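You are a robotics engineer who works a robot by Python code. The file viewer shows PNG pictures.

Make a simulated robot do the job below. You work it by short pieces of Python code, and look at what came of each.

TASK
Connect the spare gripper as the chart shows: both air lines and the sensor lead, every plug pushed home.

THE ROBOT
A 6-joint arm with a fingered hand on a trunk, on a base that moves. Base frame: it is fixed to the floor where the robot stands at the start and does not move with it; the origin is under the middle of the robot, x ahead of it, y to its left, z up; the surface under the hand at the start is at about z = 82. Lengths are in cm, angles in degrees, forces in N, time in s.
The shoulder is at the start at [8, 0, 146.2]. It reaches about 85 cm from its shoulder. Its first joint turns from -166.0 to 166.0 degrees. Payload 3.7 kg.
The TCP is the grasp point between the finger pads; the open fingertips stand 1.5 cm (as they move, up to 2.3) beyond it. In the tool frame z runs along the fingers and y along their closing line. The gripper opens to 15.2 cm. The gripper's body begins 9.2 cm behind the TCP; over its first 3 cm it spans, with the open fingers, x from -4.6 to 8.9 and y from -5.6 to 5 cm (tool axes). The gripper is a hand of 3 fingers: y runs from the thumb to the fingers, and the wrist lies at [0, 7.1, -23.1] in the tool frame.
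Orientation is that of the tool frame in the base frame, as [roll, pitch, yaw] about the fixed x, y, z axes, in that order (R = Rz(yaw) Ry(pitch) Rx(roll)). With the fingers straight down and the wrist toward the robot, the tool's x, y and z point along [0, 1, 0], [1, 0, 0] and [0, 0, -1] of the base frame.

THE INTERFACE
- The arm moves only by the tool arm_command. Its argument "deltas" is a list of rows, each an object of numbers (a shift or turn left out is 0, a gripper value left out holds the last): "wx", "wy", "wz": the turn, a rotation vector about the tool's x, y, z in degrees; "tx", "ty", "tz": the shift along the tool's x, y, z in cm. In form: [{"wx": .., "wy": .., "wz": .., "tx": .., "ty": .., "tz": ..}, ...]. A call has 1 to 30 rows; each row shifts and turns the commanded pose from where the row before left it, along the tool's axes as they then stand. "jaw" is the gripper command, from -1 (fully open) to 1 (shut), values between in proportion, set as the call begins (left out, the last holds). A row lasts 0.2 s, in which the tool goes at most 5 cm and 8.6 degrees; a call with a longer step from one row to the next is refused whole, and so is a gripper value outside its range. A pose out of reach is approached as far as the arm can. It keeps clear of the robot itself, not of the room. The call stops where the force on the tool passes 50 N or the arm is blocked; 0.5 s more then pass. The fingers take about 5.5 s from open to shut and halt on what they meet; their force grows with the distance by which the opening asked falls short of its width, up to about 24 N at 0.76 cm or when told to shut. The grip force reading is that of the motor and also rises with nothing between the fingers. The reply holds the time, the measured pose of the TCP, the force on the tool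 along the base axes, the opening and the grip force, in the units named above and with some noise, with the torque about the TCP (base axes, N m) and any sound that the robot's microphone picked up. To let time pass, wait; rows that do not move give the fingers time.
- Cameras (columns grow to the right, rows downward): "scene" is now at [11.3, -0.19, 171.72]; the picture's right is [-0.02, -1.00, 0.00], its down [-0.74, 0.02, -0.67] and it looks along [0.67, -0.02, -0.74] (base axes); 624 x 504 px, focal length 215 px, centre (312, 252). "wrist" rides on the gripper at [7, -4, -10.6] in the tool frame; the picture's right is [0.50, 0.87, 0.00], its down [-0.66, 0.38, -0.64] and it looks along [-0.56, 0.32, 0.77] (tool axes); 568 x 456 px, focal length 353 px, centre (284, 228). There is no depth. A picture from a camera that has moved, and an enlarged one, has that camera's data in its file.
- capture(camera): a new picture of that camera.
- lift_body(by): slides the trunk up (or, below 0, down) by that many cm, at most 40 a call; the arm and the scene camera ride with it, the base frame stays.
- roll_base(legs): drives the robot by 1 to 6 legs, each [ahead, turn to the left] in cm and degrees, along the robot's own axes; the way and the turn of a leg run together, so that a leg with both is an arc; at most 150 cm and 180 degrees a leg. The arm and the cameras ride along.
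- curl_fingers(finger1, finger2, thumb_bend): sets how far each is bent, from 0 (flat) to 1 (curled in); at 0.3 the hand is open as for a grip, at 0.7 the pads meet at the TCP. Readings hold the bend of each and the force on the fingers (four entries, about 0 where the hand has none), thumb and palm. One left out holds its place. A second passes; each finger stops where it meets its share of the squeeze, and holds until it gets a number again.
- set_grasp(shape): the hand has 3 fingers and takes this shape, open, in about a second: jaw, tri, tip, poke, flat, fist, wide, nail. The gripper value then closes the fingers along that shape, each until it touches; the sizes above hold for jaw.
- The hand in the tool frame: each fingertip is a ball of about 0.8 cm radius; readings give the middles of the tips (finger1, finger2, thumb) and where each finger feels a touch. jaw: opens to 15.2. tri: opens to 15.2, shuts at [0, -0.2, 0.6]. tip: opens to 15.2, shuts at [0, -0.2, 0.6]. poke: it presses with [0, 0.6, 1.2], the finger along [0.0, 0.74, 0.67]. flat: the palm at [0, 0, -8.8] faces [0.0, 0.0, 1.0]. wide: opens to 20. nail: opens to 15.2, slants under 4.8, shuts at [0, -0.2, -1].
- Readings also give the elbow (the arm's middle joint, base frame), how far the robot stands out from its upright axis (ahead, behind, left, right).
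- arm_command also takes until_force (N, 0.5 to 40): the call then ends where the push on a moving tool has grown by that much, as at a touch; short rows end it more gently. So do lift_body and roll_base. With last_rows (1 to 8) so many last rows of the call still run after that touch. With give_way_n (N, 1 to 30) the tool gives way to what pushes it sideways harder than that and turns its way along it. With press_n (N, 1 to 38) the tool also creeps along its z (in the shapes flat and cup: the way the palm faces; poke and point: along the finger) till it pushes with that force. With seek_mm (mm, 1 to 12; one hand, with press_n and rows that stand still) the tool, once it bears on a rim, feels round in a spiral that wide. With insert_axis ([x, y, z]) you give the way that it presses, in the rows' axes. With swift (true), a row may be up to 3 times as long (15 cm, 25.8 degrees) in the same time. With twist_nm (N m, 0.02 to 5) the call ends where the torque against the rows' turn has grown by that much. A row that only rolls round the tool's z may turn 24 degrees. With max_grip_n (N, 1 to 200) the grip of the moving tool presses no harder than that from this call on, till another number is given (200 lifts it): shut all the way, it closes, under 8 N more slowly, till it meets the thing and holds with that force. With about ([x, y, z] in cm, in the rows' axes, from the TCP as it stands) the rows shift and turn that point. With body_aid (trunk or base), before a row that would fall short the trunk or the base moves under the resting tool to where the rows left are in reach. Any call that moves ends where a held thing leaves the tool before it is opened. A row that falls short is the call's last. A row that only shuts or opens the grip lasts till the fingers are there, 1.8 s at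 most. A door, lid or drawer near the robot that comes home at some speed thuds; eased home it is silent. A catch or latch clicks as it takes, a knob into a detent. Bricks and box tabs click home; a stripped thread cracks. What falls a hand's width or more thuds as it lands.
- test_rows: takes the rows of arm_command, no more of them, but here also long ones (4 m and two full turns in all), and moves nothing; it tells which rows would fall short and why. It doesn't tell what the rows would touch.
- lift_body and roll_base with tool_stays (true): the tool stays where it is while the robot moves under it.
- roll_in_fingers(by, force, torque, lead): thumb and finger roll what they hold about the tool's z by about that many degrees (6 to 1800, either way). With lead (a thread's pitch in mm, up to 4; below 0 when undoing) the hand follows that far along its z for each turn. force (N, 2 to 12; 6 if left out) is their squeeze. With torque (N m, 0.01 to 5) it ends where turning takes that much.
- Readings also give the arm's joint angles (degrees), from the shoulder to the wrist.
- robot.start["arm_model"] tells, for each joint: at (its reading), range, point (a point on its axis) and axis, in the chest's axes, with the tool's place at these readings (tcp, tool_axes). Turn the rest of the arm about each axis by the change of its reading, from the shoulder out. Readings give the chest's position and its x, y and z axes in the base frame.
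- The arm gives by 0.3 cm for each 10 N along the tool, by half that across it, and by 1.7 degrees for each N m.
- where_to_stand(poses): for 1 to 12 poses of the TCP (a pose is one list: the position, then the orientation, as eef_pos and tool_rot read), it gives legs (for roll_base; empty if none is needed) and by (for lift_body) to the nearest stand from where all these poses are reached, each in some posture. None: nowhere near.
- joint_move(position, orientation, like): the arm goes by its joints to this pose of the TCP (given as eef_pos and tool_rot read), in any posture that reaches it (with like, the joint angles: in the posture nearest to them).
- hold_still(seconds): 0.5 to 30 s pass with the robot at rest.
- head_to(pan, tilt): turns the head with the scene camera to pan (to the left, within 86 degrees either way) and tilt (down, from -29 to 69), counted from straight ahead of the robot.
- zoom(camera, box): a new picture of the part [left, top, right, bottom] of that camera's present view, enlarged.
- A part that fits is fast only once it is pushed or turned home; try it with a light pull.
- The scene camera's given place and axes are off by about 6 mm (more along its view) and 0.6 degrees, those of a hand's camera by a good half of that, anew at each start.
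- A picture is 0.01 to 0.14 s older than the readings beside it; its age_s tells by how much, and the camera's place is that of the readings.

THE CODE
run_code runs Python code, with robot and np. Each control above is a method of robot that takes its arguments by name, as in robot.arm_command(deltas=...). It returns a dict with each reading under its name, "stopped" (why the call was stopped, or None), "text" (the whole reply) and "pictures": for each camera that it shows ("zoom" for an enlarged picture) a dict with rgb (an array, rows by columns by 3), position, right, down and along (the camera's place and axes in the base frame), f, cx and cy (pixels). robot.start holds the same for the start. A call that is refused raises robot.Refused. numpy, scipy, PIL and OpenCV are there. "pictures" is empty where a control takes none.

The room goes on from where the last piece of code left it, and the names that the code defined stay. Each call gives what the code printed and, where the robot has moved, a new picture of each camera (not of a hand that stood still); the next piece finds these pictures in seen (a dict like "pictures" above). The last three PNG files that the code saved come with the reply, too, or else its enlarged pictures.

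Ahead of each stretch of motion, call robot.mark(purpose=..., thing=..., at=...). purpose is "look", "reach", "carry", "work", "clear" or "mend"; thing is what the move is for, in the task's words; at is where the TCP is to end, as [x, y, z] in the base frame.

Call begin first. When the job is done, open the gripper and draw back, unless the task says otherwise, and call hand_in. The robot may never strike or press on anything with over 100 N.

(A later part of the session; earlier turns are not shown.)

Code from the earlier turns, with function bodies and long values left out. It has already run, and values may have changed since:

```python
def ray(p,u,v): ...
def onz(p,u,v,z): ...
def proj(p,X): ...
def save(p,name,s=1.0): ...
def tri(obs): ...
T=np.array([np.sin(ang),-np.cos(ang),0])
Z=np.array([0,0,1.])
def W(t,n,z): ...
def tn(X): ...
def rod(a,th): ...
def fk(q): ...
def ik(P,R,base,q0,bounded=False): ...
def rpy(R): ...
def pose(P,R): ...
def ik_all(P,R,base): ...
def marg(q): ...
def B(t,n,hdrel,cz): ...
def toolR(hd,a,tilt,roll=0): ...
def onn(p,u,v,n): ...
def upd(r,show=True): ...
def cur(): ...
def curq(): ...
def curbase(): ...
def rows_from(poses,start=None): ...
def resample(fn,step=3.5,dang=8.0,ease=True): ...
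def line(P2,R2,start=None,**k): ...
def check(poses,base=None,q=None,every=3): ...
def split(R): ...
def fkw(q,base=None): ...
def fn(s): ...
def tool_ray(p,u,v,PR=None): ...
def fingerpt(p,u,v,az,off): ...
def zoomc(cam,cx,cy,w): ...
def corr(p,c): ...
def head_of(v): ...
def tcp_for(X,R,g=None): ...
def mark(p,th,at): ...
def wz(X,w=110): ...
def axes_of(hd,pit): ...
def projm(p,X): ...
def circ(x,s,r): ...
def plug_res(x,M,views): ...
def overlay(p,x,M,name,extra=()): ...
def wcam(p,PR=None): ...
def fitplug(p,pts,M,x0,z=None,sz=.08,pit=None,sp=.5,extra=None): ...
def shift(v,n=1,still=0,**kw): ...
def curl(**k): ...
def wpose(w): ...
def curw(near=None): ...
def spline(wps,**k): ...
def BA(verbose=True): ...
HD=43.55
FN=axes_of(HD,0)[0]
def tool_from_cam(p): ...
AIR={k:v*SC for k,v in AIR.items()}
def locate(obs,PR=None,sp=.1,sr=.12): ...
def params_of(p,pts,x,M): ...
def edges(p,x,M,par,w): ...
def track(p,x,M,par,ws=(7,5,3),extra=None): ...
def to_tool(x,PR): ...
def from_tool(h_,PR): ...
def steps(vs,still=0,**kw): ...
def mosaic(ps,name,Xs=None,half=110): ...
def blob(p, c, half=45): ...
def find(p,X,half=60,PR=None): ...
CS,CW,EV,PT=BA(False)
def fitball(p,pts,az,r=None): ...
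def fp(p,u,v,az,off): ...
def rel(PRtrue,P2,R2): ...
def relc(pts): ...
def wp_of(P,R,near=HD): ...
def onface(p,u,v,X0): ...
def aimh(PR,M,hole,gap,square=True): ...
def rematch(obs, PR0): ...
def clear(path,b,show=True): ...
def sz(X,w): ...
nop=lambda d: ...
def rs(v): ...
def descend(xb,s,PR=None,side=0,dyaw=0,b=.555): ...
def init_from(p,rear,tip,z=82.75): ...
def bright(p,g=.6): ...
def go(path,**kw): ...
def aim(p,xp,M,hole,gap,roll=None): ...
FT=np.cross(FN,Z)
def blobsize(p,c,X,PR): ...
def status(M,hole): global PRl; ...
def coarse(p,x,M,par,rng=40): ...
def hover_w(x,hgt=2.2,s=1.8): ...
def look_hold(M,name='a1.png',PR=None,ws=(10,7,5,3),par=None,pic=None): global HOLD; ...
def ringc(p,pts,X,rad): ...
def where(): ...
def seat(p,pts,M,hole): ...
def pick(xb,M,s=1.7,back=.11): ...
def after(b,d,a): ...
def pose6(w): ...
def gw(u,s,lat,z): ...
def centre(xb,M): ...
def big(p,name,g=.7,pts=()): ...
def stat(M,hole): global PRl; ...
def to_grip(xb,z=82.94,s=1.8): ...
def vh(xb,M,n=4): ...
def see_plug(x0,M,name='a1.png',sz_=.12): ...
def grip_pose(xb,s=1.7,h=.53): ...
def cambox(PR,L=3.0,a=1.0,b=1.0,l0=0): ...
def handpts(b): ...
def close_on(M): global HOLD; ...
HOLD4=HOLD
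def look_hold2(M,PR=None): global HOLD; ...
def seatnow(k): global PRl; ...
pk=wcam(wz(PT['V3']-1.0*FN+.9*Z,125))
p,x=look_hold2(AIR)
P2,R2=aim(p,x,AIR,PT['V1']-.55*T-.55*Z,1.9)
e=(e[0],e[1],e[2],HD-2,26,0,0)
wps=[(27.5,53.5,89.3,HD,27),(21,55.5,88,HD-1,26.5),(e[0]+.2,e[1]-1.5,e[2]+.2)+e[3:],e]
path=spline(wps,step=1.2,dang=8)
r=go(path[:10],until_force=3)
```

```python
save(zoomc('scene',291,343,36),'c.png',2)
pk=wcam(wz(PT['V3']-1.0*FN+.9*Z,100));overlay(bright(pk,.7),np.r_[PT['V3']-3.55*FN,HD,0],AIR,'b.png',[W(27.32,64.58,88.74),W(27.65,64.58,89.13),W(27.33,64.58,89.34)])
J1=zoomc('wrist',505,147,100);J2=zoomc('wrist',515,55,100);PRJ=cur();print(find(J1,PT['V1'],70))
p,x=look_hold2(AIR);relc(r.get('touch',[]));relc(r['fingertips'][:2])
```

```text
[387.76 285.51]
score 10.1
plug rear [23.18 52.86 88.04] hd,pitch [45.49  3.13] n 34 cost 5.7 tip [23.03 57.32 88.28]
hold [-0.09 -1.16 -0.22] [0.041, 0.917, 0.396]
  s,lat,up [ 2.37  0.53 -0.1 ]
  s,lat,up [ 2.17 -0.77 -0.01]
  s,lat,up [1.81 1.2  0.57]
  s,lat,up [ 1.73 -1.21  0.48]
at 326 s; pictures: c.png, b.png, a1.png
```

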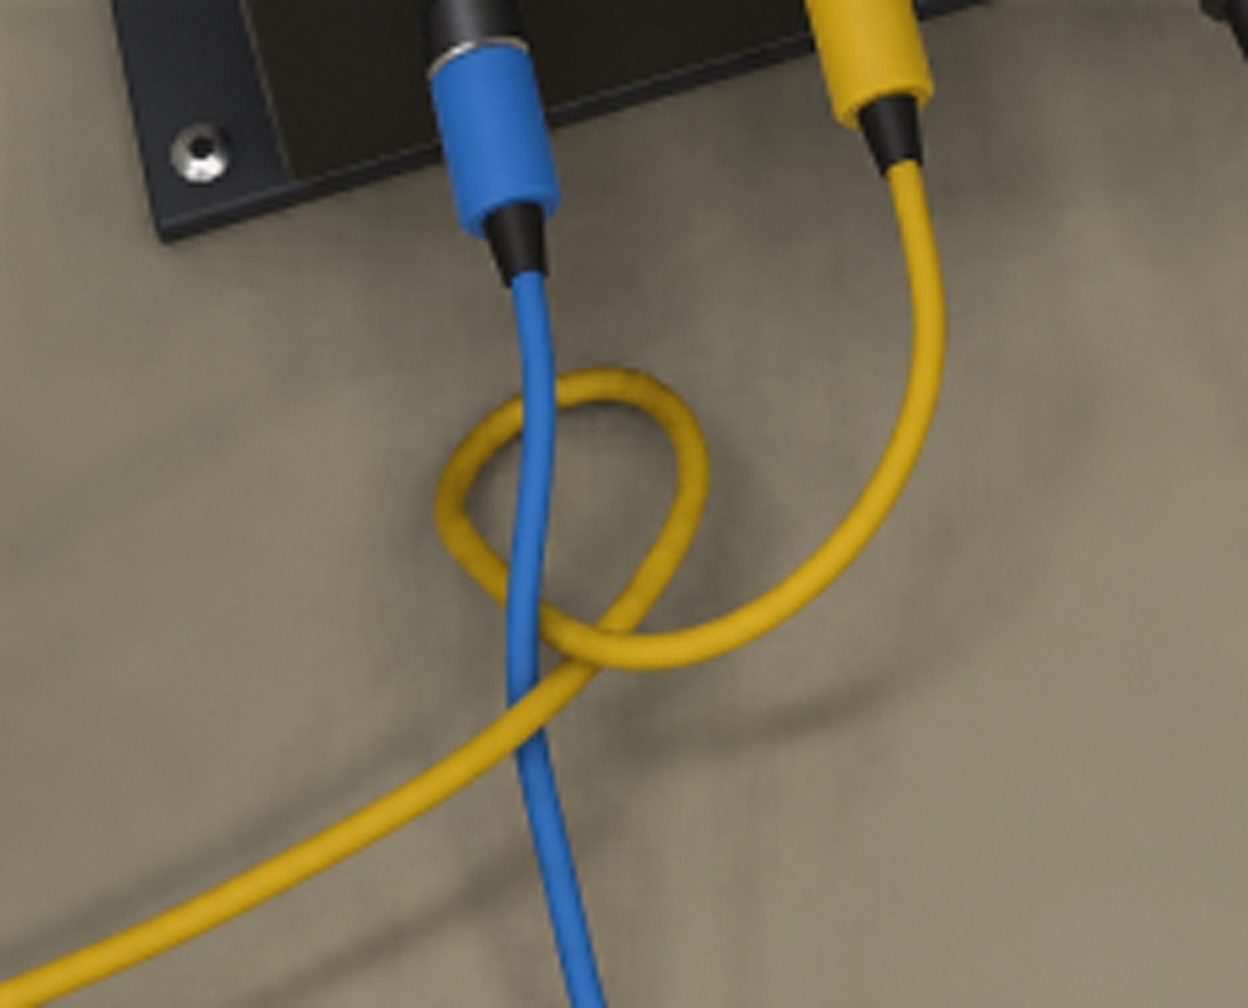

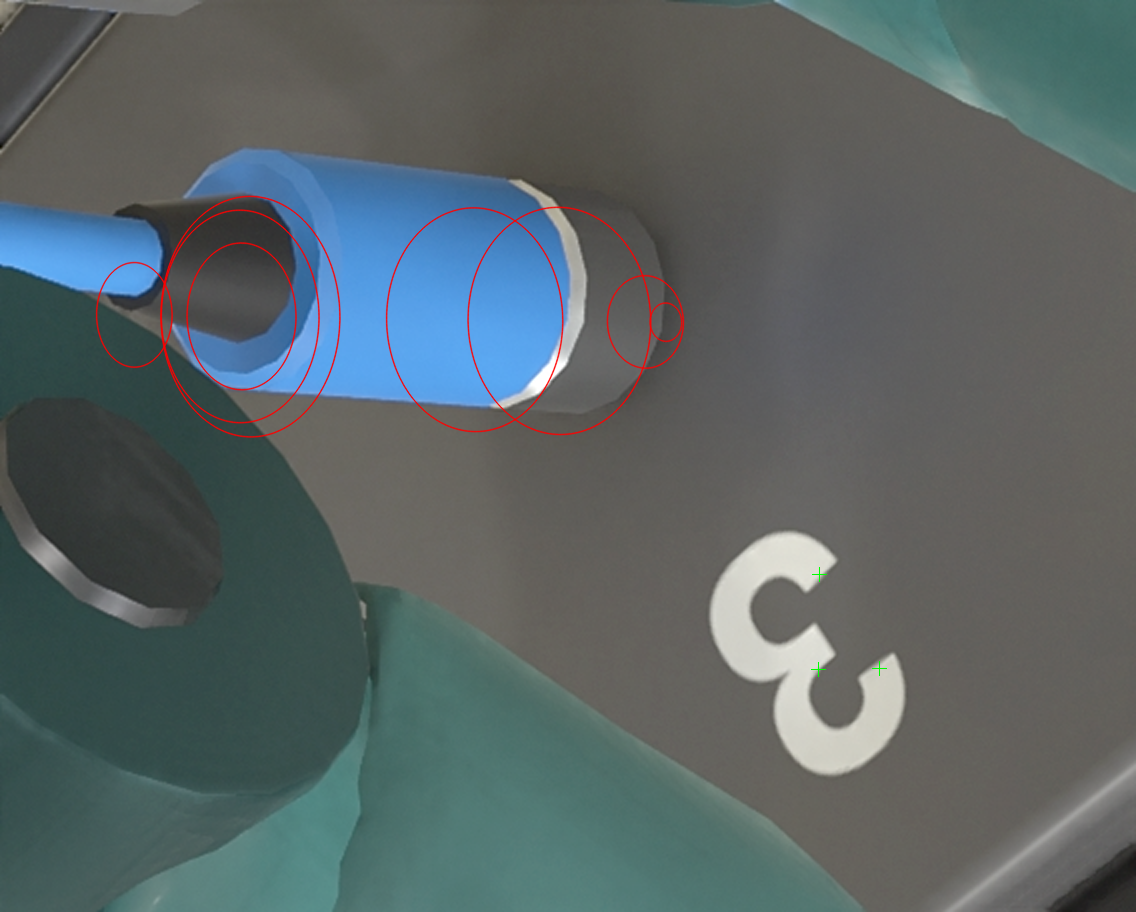

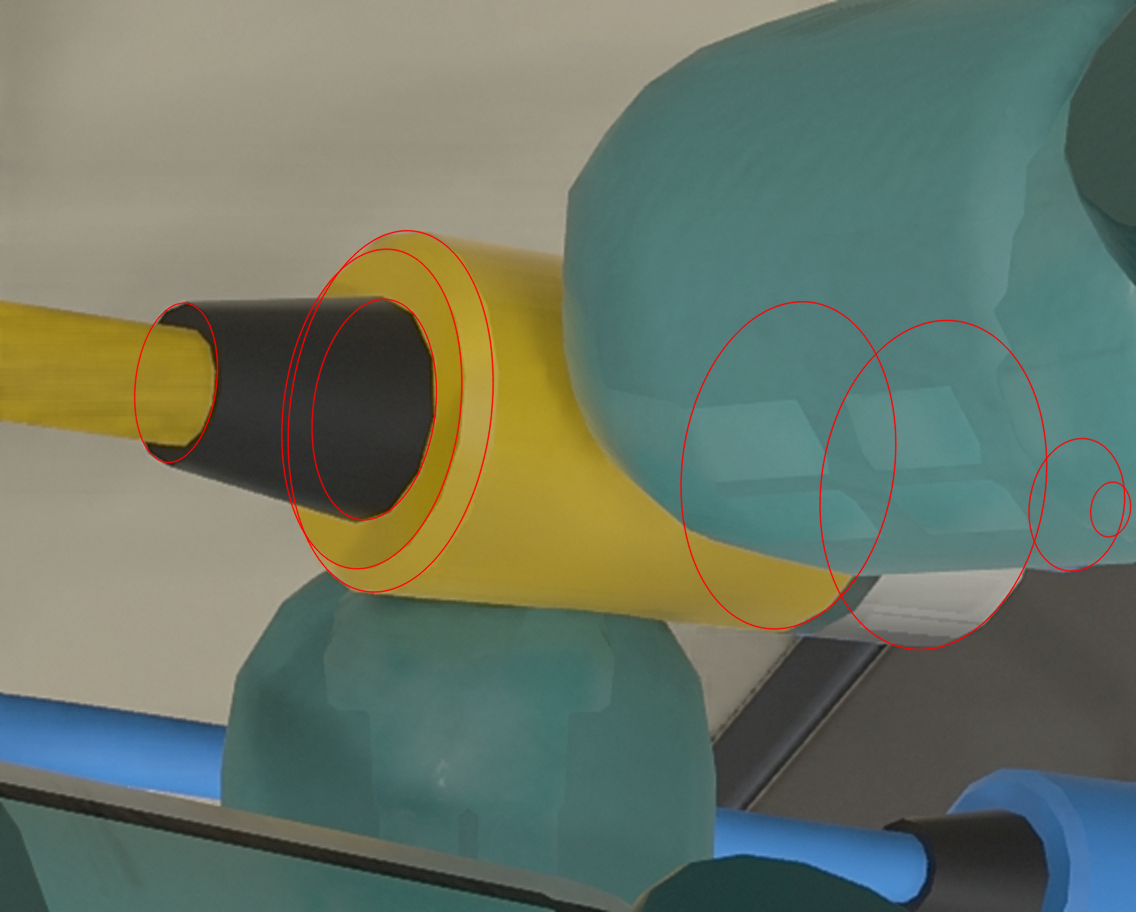

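```python
P2,R2=aim(p,x,AIR,PT['V1']-.5*T-.5*Z,1.9);e=wp_of(P2,R2);print(np.round(e,2))
wps=[(e[0]+.9,e[1]-2.4,e[2]+.5)+tuple(e[3:]),e]
path=spline(wps,step=1.0,dang=8);print(len(path));check(path,every=0);clear(path,.7)
r=go(path+[path[-1]]*2,until_force=3);save(zoomc('scene',270,345,120),'c.png')
```

```text
tip-hole [ 5.31 -7.25  2.16] angles 1.940102573513549 3.1296594467809786
[17.7  59.94 86.64 41.18 23.37 -0.43  0.  ]
10
min margin 11.821539411007166
clearance,row,box,point (3.04, 9, 0, 1)
t 332.4 stop None tn [17.87 59.38 86.33] rot [156.8, 0.3, 131.0] F [0.84 0.45 0.1 ] q [-58.8, 32.5, 0.0, 45.1, 11.8, -89.7, 44.7]
   bend [0.7, 0.7, 1.0] ff [11.7, 11.9, 0.0, 0.0, 0.0, 0.1] tips [[1.18, 0.68, -0.04], [-1.23, 0.67, 0.05], [-0.03, 3.04, -4.08]] w 3.26
    ['mean force: [0.2, 0.09, -0.27]', 'touch: [[0.66, 0.88, 0.77], [-0.71, 0.93, 0.7], -]', 'stops so far: 1']
at 332 s; pictures: scene, wrist, c.png
```

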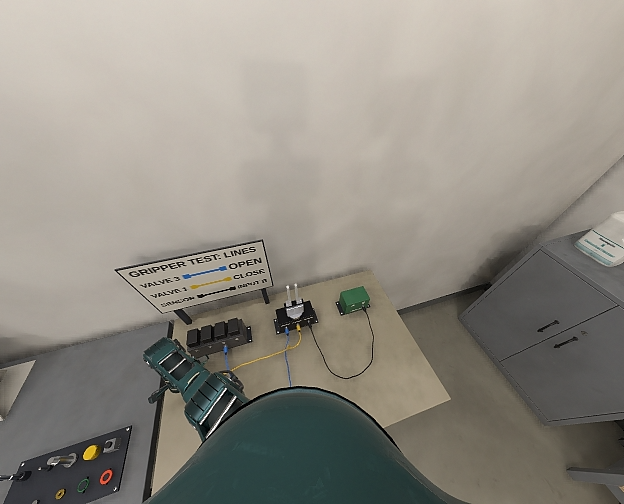

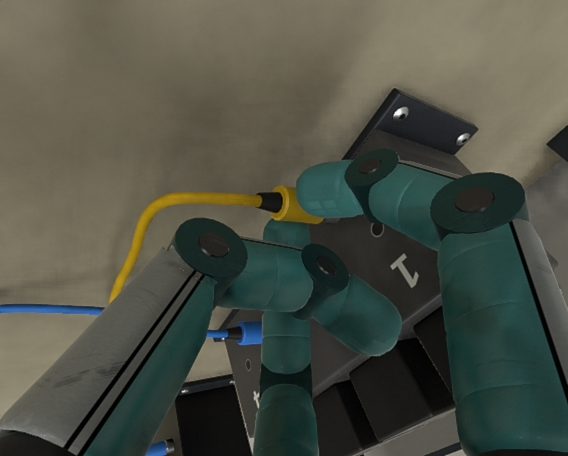

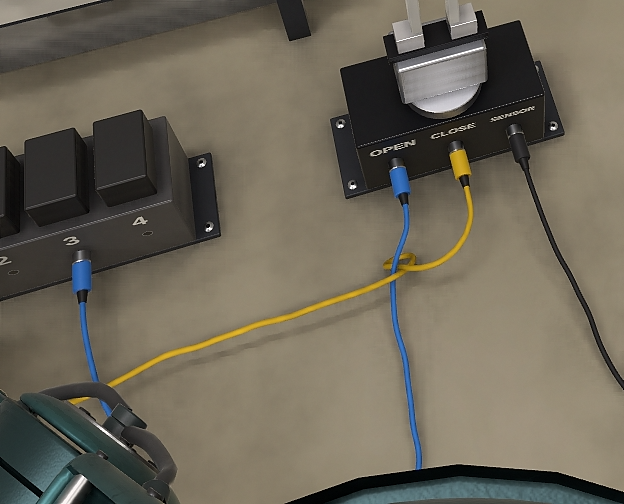

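```python
I3=zoomc('wrist',392,250,104);c3=find(I3,PT['V1'],70);print(c3)
I4=wz(PT['V4'],100);c4=find(I4,PT['V4'],70);print(c4)
I5=zoomc('wrist',432,125,110)
big(I3,'b.png',pts=[c3] if c3 is not None else []);big(I5,'c.png');big(J1,'a1.png',pts=[(387.76,285.51)])
```

```text
[416.31 230.89]
[574.77 432.07]
at 335 s; pictures: b.png, c.png, a1.png
```

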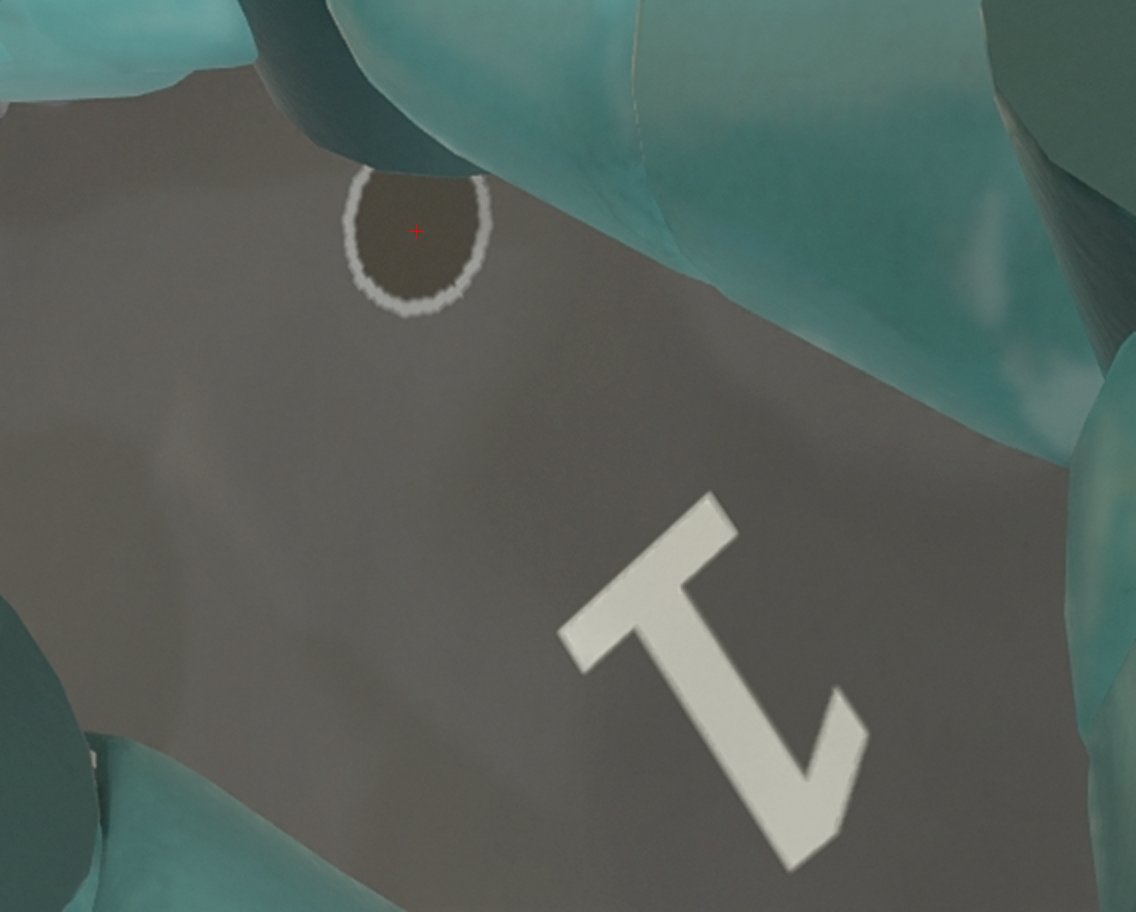

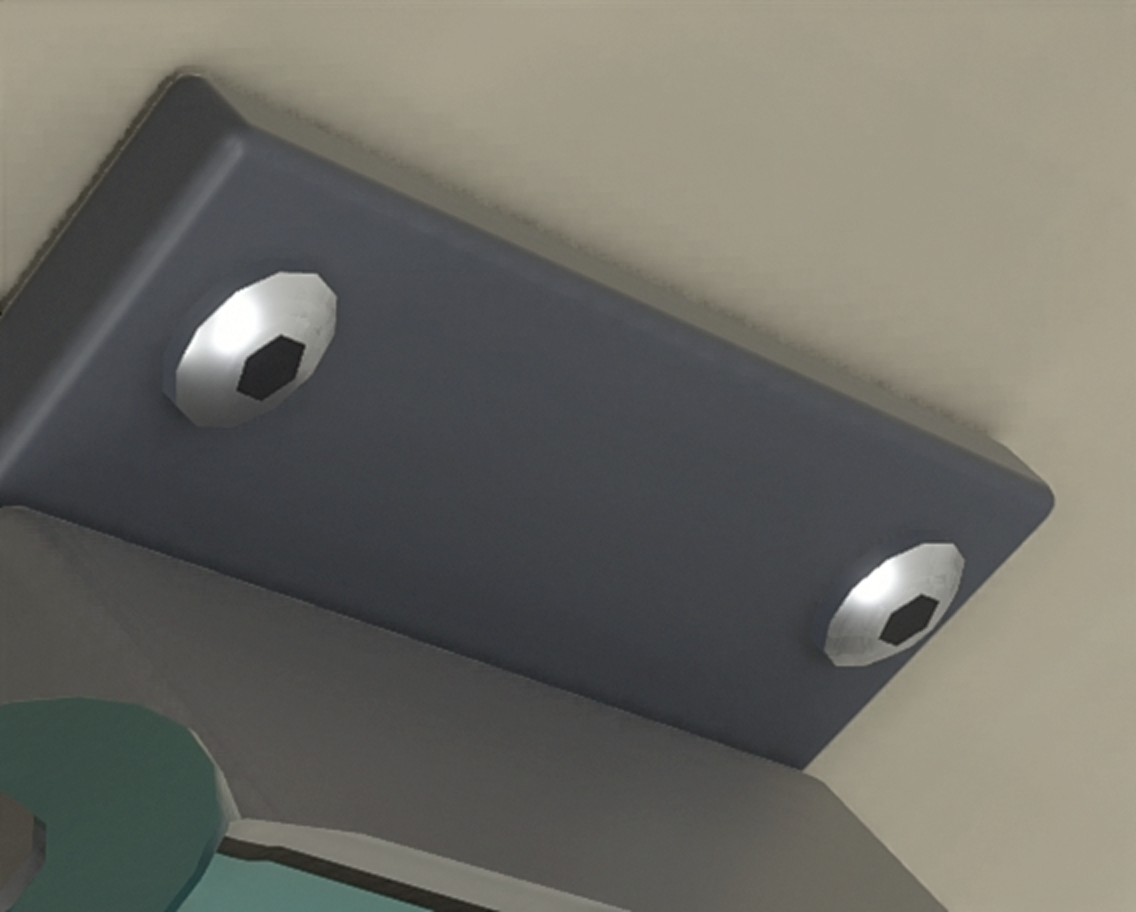

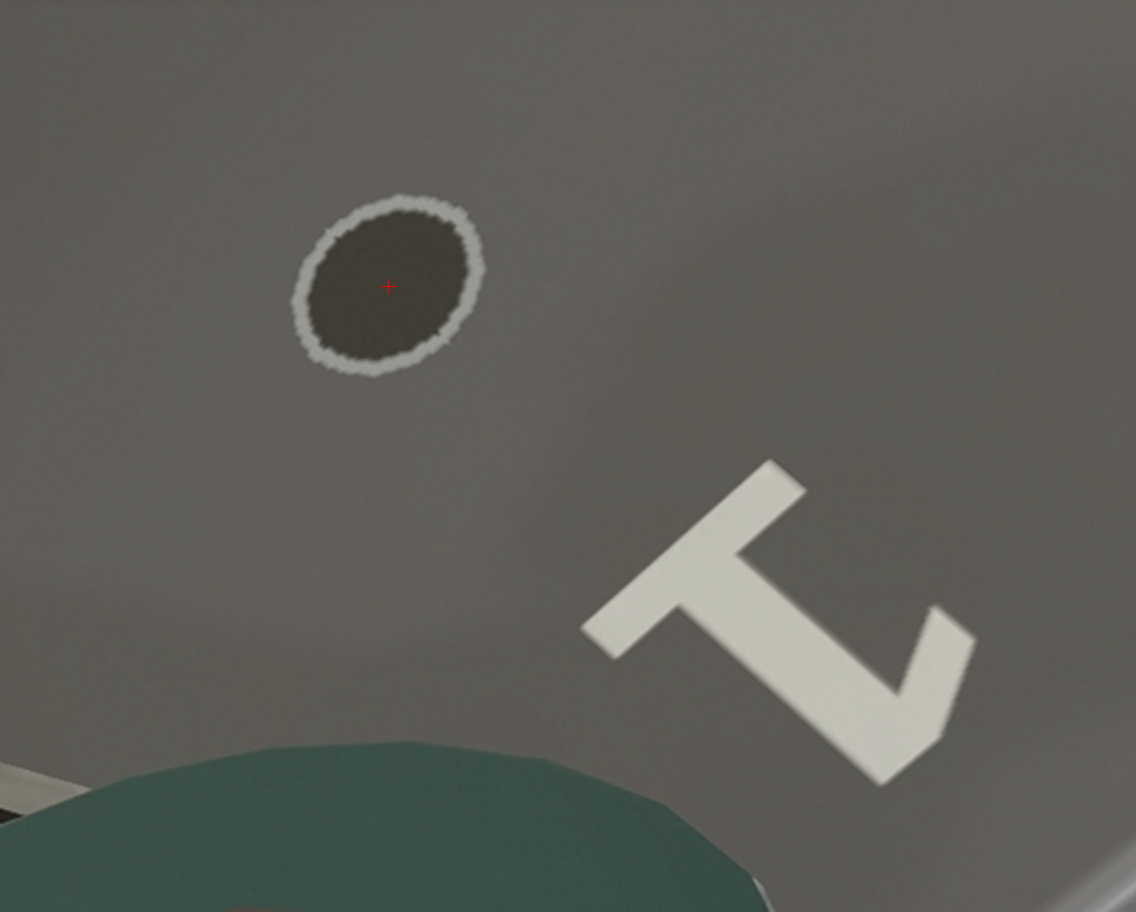

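```python
d3=[W(27.32,64.58,88.74),W(27.65,64.58,89.13),W(27.33,64.58,89.34)]
PRJl=locate([(J1,(387.76,285.51),PT['V1'])]+[(pk,uv,X) for uv,X in zip([(837,561),(836,655),(893,653)],d3)],PR=PRJ,sp=.2)
D1=[onface(wcam(J1,PRJl),*uv,PT['V1']) for uv in [(770,459),(580,628),(881,786),(934,604),(736,553)]];print([tn(X).round(2).tolist() for X in D1])
REF=[(I3,uv,X) for uv,X in zip([(711,491),(557,632),(790,872),(836,686),(681,586)],D1)]
S=[(I5,(271,368),W(14.42,65.41,82.99)),(I5,(909,620),W(14.41,70.75,83.01))]
PRl=locate(REF+S+[(I4,c4,PT['V4'])],sp=.2);PRref=PRl;print('hole at',proj(wcam(I3,PRl),PT['V1'])*2)
REF+=[(q,uv,onz(wcam(q,PRl),uv[0]/2,uv[1]/2,83.0)) for q,uv,X in S];REFH=[]
p,x=look_hold2(AIR,PR=PRl);relc(r.get('touch',[]));relc(r['fingertips'][:2])
P2,R2=aim(p,x,AIR,PT['V1']-.04*T+.03*Z,.3)
```

```text
locate [ 0.11 -0.03  0.01] [-0.01 -0.   -0.01] cost 1.0
[[17.78, 64.57, 88.37], [18.69, 64.57, 88.37], [18.39, 64.57, 89.69], [17.8, 64.57, 89.27], [18.11, 64.57, 88.57]]
locate [-0.05  0.03  0.09] [-0.06 -0.04 -0.1 ] cost 1.1
hole at [417.32 220.75]
score 10.2
plug rear [17.89 58.25 86.13] hd,pitch [44.19  0.88] n 35 cost 6.5 tip [17.84 62.73 86.2 ]
hold [-0.13 -1.17 -0.18] [0.057, 0.924, 0.379]
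  s,lat,up [ 2.3   0.65 -0.11]
  s,lat,up [ 2.24 -0.71 -0.02]
  s,lat,up [1.84 1.2  0.57]
  s,lat,up [ 1.72 -1.21  0.48]
tip-hole [-0.33 -1.85 -0.45] angles 0.6389221008525467 0.8806765104358399
at 338 s; pictures: a1.png
```

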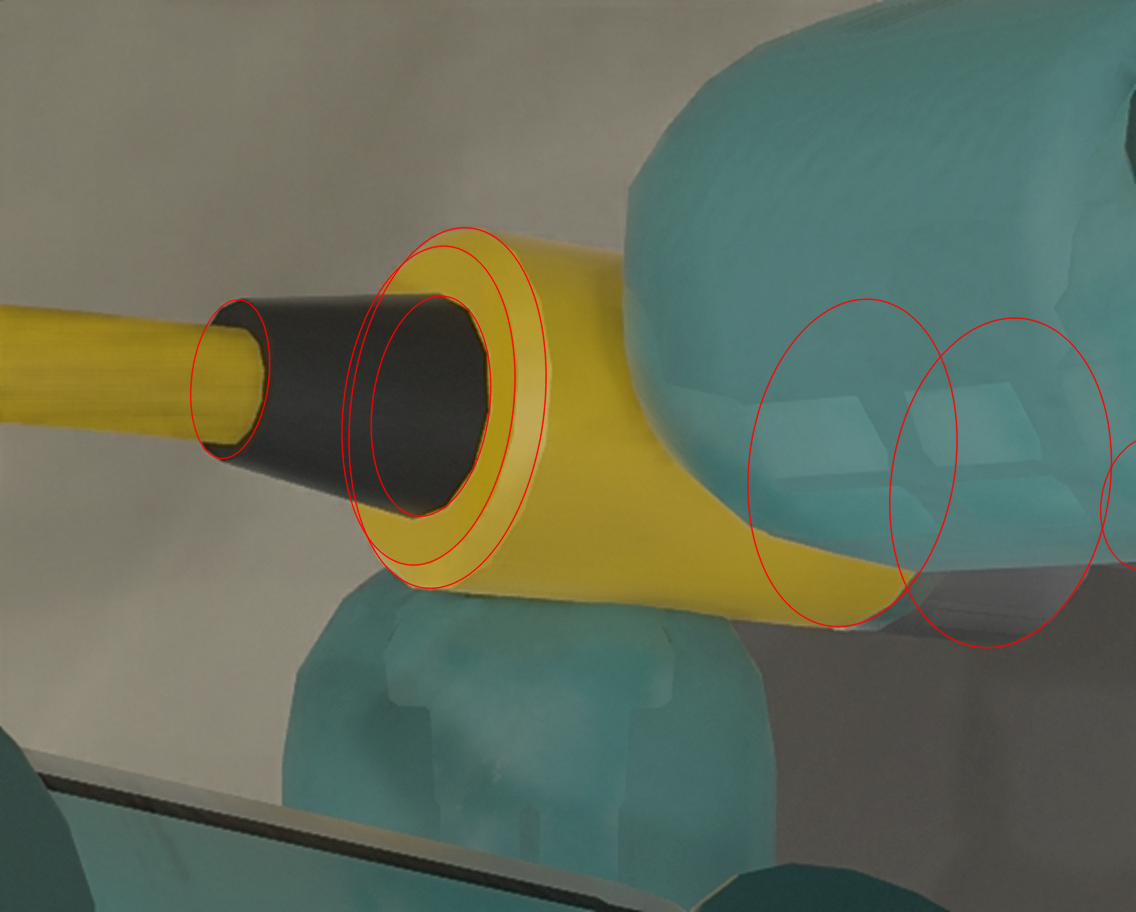

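```python
mark('work','yellow air line plug into VALVE 1',P2+1.2*FN)
path=line(P2,R2,step=.7);r=go(path+[path[-1]]*2);d=stat(AIR,'V1');relc(r.get('touch',[]));relc(r['fingertips'][:2])
```

```text
t 339.4 stop None tn [18.17 60.95 86.82] rot [157.3, 0.2, 130.6] F [ 0.02 -0.71  0.2 ] q [-57.0, 35.0, 0.0, 41.7, 11.9, -89.3, 43.1]
   bend [0.7, 0.7, 1.0] ff [11.6, 11.9, 0.0, 0.0, 0.1, 0.0] tips [[1.18, 0.68, -0.04], [-1.23, 0.67, 0.05], [-0.03, 3.04, -4.08]] w 3.26
    ['mean force: [0.15, 0.31, -0.2]', 'touch: [[0.65, 0.89, 0.81], [-0.78, 0.89, 0.74], -]', 'stops so far: 1']
matched 7 of 7
locate [ 0.06 -0.01  0.07] [-0.01 -0.02 -0.06] cost 1.2
score 10.4
plug rear [18.29 59.78 86.62] hd,pitch [43.79  0.4 ] n 35 cost 5.3 tip [18.27 64.25 86.65]
hold [-0.12 -1.17 -0.19] [0.057, 0.924, 0.379]
tip-hole [ 0.06 -0.32  0.02] angles 0.23571086955032428 0.39885560886032767
  s,lat,up [ 2.32  0.64 -0.14]
  s,lat,up [ 2.22 -0.79 -0.08]
  s,lat,up [1.84 1.2  0.56]
  s,lat,up [ 1.73 -1.21  0.48]
at 340 s; pictures: scene, wrist, a1.png
```

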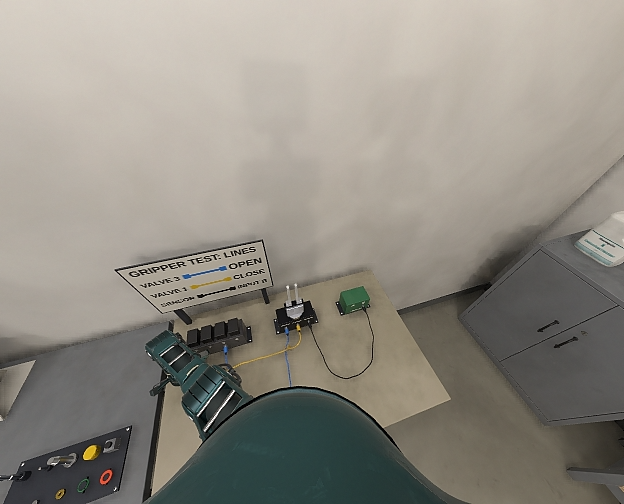

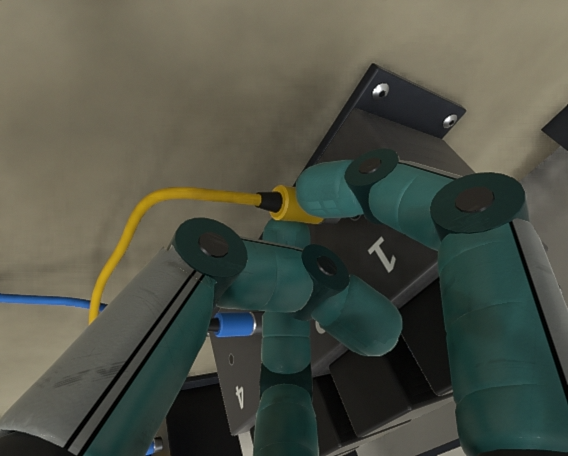

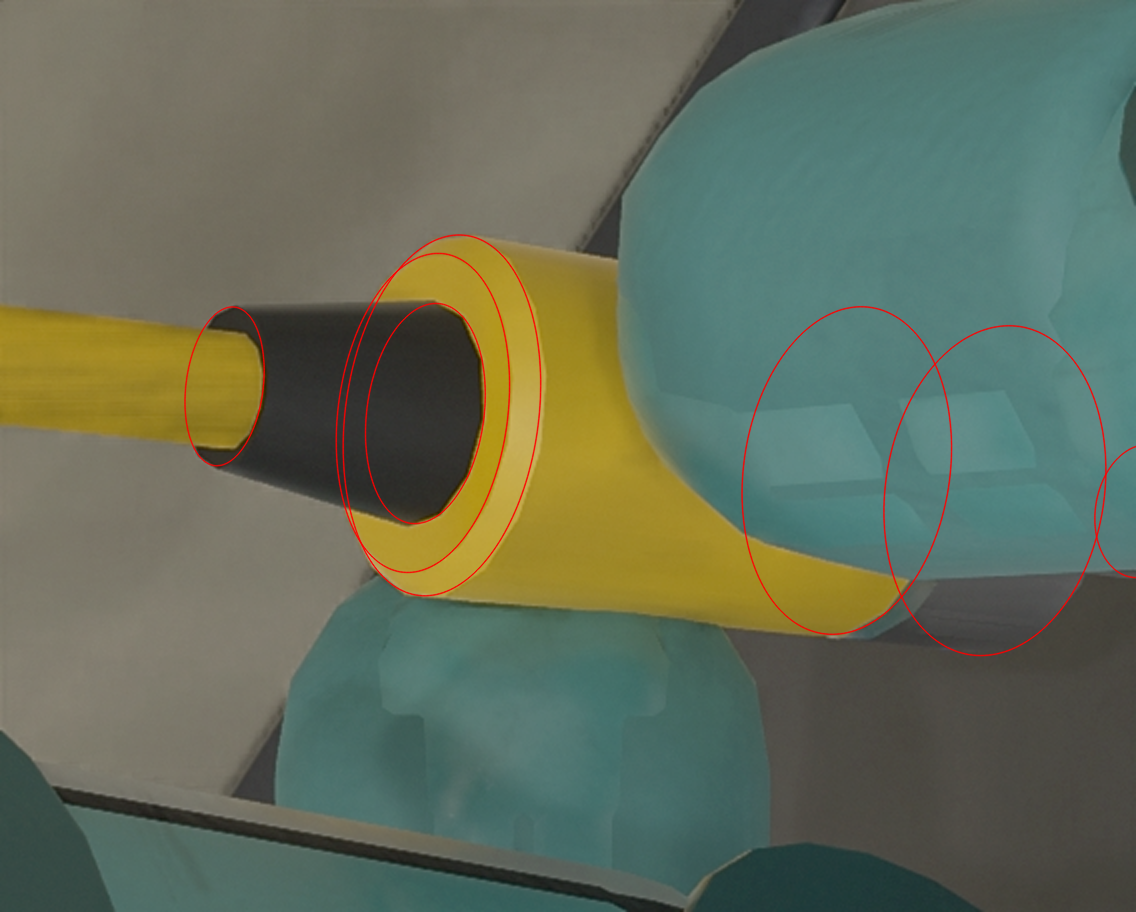

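```python
r=steps([.08*FN-.1*T+.01*Z]+[.1*FN-.006*T]*9,still=2,until_force=5);d=stat(AIR,'V1');relc(r.get('touch',[]));relc(r['fingertips'][:2])
```

```text
t 344.7 stop stopped in row 10: the force on the tool changed by as much as was asked; the commanded pose now lies on the row's line, as far along as the tool got tn [18.04 61.54 86.73] rot [157.5, 0.3, 130.6] F [ 0.5  -2.82  0.  ] q [-56.6, 37.3, 0.0, 37.1, 11.9, -87.3, 42.3]
   bend [0.7, 0.7, 1.0] ff [11.6, 12.0, 0.1, 0.1, 0.0, 0.0] tips [[1.18, 0.68, -0.04], [-1.23, 0.67, 0.05], [-0.01, 3.0, -4.04]] w 3.29
    ['touch: [[0.58, 0.77, 0.82], [-0.71, 0.79, 0.73], -]', 'stops so far: 1', "stopped in row 10: the force on the tool changed by as much as was asked; the commanded pose now lies on the row's line, as far along as the tool got"] 
matched 7 of 7
locate [ 0.05 -0.04  0.11] [-0.03 -0.01 -0.04] cost 1.5
score 10.1
plug rear [18.13 60.32 86.52] hd,pitch [43.26  2.3 ] n 36 cost 5.5 tip [18.15 64.79 86.7 ]
hold [-0.1  -1.21 -0.15] [0.047, 0.938, 0.344]
tip-hole [-0.06  0.22  0.08] angles -0.2938490559559028 2.302895628852793
  s,lat,up [ 2.23  0.58 -0.23]
  s,lat,up [ 2.16 -0.71 -0.14]
  s,lat,up [1.88 1.19 0.55]
  s,lat,up [ 1.78 -1.22  0.46]
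at 345 s; pictures: scene, wrist, a1.png
```

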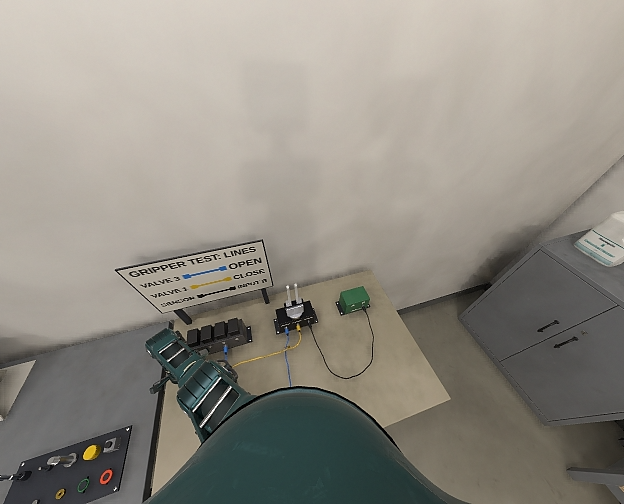

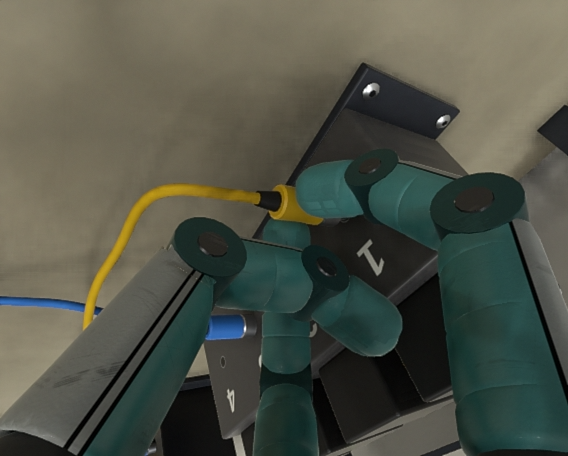

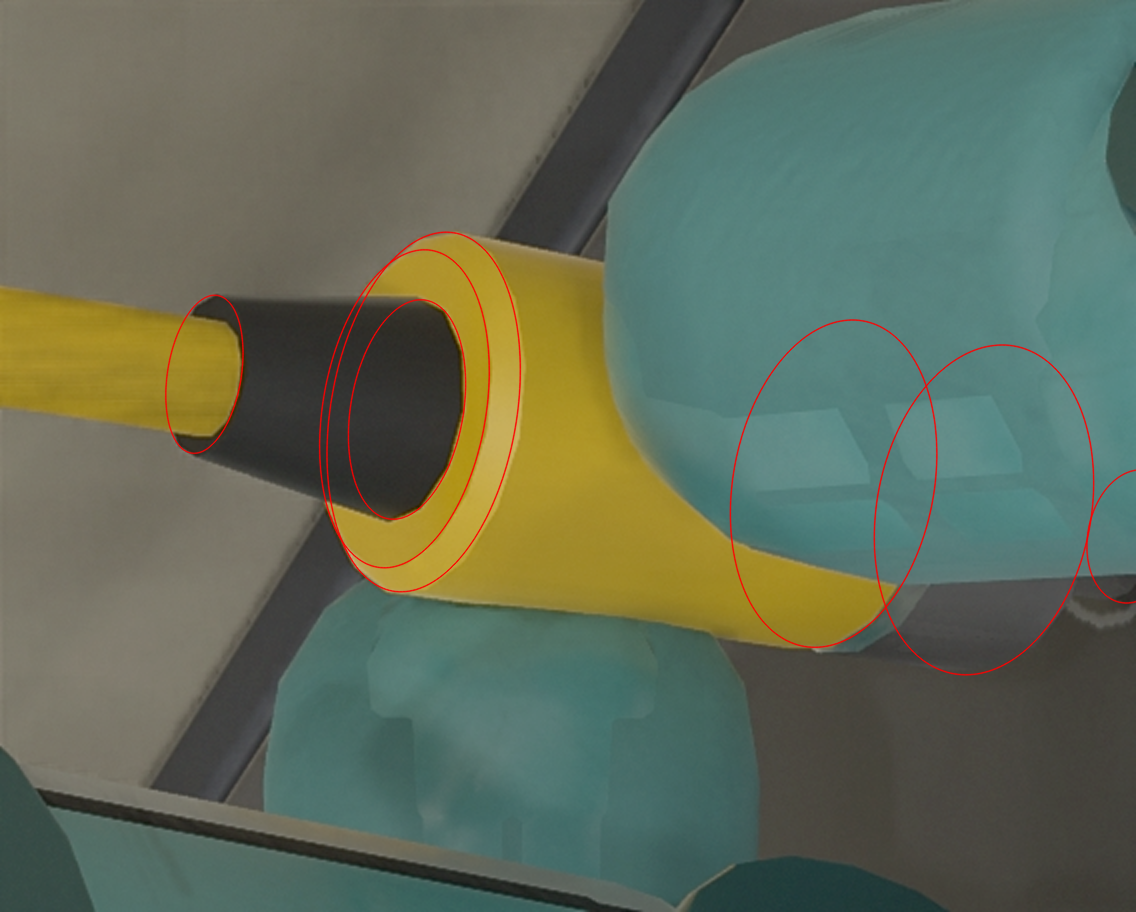

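```python
r=steps([.03*FN+.06*Z+.012*T]*2+[.12*FN+.016*Z]*5,still=2);d=stat(AIR,'V1');relc(r.get('touch',[]));relc(r['fingertips'][:2])
```

```text
t 346.6 stop None tn [18.18 61.9  86.97] rot [157.8, 0.4, 130.4] F [-0.29 -7.86 -1.4 ] q [-56.2, 38.7, 0.0, 34.7, 11.9, -86.8, 41.8]
   bend [0.7, 0.7, 1.0] ff [13.4, 15.2, 0.0, 0.0, 0.1, 0.0] tips [[1.05, 0.6, -0.03], [-1.23, 0.67, 0.05], [-0.01, 3.0, -4.04]] w 3.29
    ['mean force: [-4.96, -5.16, -0.53]', 'touch: [[0.65, 0.83, 0.65], [-0.66, 0.81, 0.66], -]', 'stops so far: 1'] [ 0.33 -7.15 -0.53]
matched 7 of 7
locate [-0.09 -0.08  0.08] [-0.08 -0.    0.02] cost 2.2
score 10.4
plug rear [18.14 60.46 86.94] hd,pitch [43.62 -2.84] n 35 cost 5.4 tip [18.13 64.93 86.72]
hold [-0.12 -1.3  -0.41] [0.056, 0.905, 0.421]
tip-hole [-0.08  0.35  0.1 ] angles 0.07235032437064604 -2.8389700206497825
  s,lat,up [ 2.42  0.63 -0.06]
  s,lat,up [ 2.33 -0.67 -0.08]
  s,lat,up [1.95 1.06 0.46]
  s,lat,up [ 1.92 -1.22  0.42]
at 347 s; pictures: scene, wrist, a1.png
```

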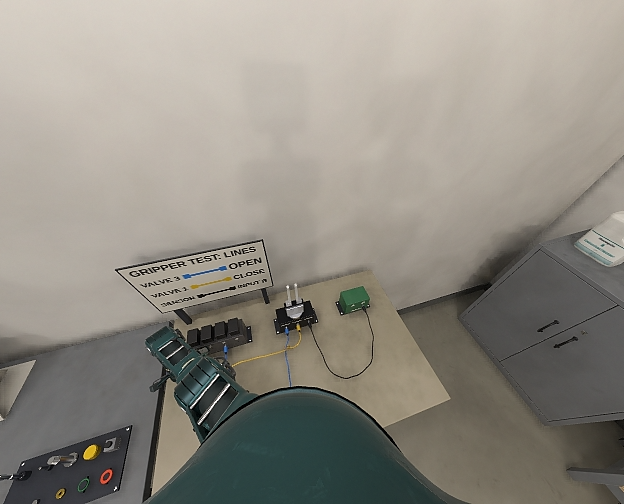

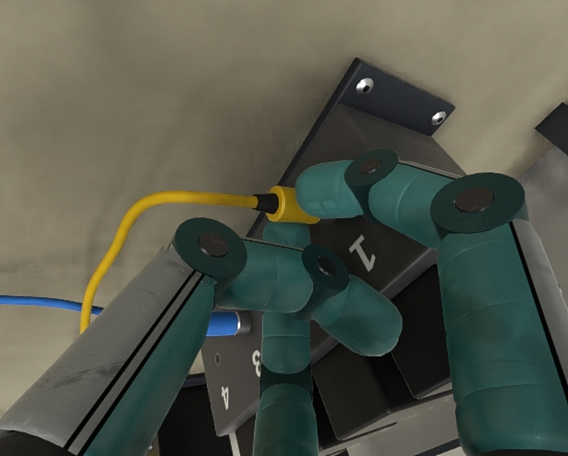

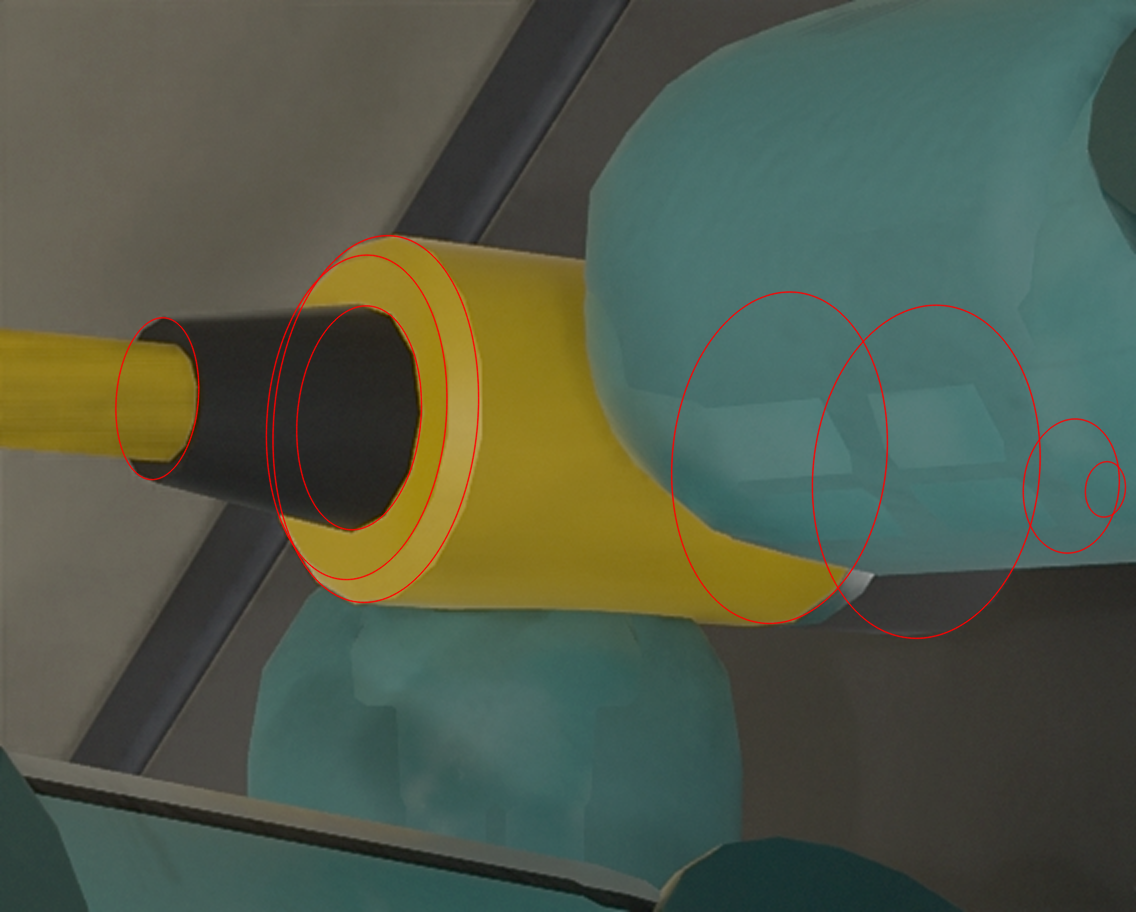

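```python
r=steps([.05*FN-.055*Z]*2+[.13*FN]*5,still=2);d=stat(AIR,'V1');relc(r.get('touch',[]));relc(r['fingertips'][:2]);clear([PRl],.7)
```

```text
t 348.7 stop None tn [18.06 62.41 86.82] rot [157.9, 0.4, 130.5] F [ 0.81 -9.32 -1.4 ] q [-55.7, 41.6, 0.0, 28.2, 12.0, -83.6, 40.6]
   bend [0.71, 0.7, 1.0] ff [19.4, 19.5, 0.0, 0.0, 0.1, 0.0] tips [[1.06, 0.58, -0.09], [-1.23, 0.67, 0.05], [-0.03, 2.88, -4.31]] w 3.38
    ['mean force: [-6.78, -7.08, -1.71]', 'touch: [[0.47, 0.78, 0.79], [-0.58, 0.84, 0.7], -]', 'stops so far: 1'] [ 0.47 -9.79 -1.71]
matched 7 of 7
locate [ 0.04 -0.04  0.02] [-0.1  -0.   -0.01] cost 2.9
score 10.3
plug rear [18.11 60.57 86.48] hd,pitch [43.33  3.01] n 35 cost 5.7 tip [18.13 65.04 86.72]
hold [-0.1  -1.8  -0.34] [0.049, 0.944, 0.325]
tip-hole [-0.09  0.47  0.1 ] angles -0.22142023189625348 3.0146594014414747
  s,lat,up [ 2.83  0.44 -0.23]
  s,lat,up [ 2.81 -0.61 -0.12]
  s,lat,up [2.38 1.05 0.54]
  s,lat,up [ 2.4  -1.25  0.44]
clearance,row,box,point (-0.06, 0, 0, 1)
at 349 s; pictures: scene, wrist, a1.png
```

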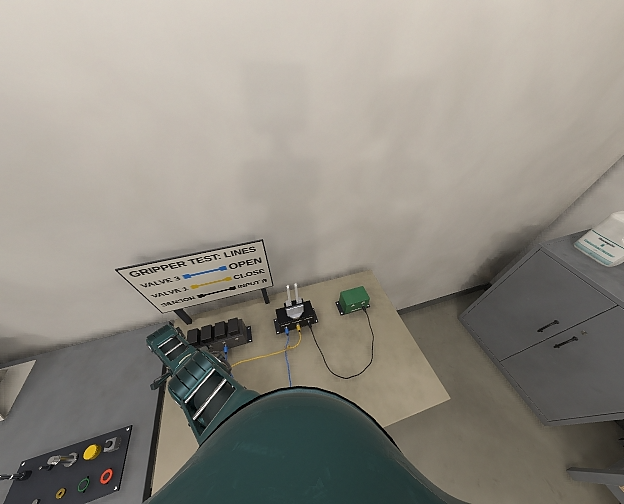

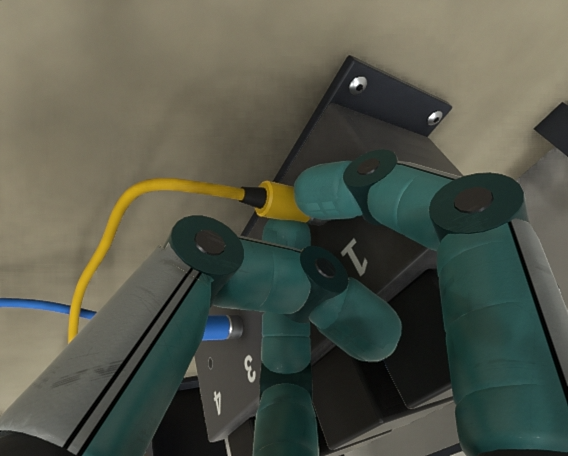

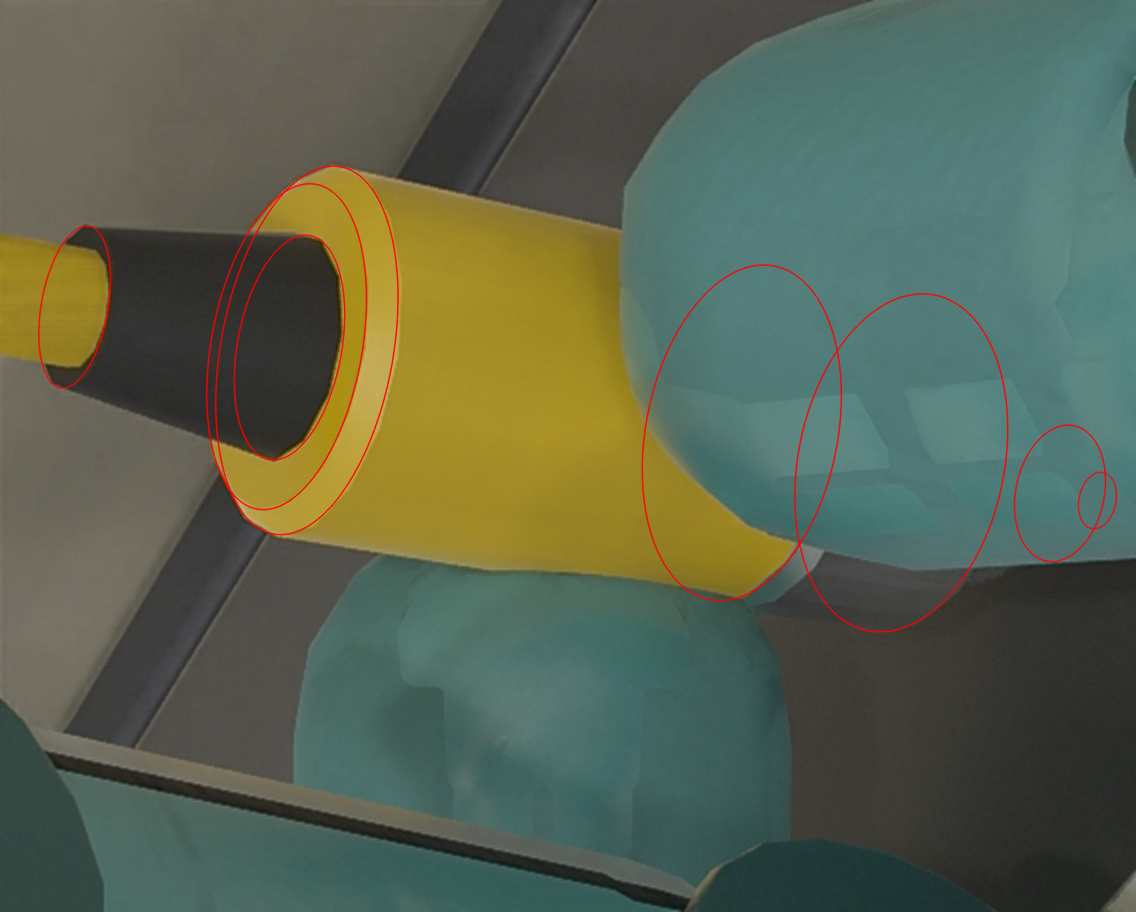

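```python
P,R=cur();C=P+R@np.array([0,.8,.6]);path=[]
for k,adv in ((1/3,0),(2/3,0),(1,0),(1,.1),(1,.2),(1,.3)):
    Q=rod(Z,np.radians(2*k))@rod(FT,np.radians(5.5*k));path.append((C+Q@(P-C)+.05*k*Z+adv*FN,Q@R))
print(np.round(wp_of(*path[-1]),2));clear(path[-1:],.7)
r=go(path+[path[-1]]*2);print(tn(r['mean force']));d=stat(AIR,'V1');relc(r.get('touch',[]));relc(r['fingertips'][:2]);clear([PRl],.7)
```

```text
[18.1  63.26 87.08 42.48 27.59 -0.11  0.  ]
clearance,row,box,point (-0.09, 0, 0, 1)
t 350.5 stop None tn [18.17 62.74 86.62] rot [152.7, 0.4, 132.1] F [ 0.07 -8.06 -4.3 ] q [-57.1, 35.7, 0.0, 39.2, 8.5, -84.6, 41.6]
   bend [0.71, 0.7, 1.0] ff [20.7, 19.5, 0.0, 0.0, 0.0, 0.0] tips [[1.06, 0.58, -0.09], [-1.23, 0.67, 0.05], [-0.06, 2.79, -4.27]] w 3.43
    ['mean force: [-6.22, -6.73, -3.12]', 'touch: [[0.5, 0.8, 0.67], [-0.55, 0.73, 0.66], -]', 'heard: snap', 'stops so far: 1']
[ 0.6  -9.14 -3.12]
matched 7 of 7
locate [ 0.01 -0.06  0.14] [-0.06 -0.01 -0.03] cost 2.1
score 10.2
plug rear [18.24 60.91 86.45] hd,pitch [45.39  3.68] n 35 cost 6.6 tip [18.09 65.38 86.74]
hold [-0.1  -1.71 -0.54] [0.057, 0.915, 0.399]
tip-hole [-0.12  0.8   0.12] angles 1.84262146868452 3.675582860975266
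  s,lat,up [ 2.81  0.44 -0.11]
  s,lat,up [ 2.69 -0.6  -0.12]
  s,lat,up [2.34 1.03 0.5 ]
  s,lat,up [ 2.35 -1.26  0.41]
clearance,row,box,point (-0.12, 0, 0, 1)
at 351 s; pictures: scene, wrist, a1.png
```

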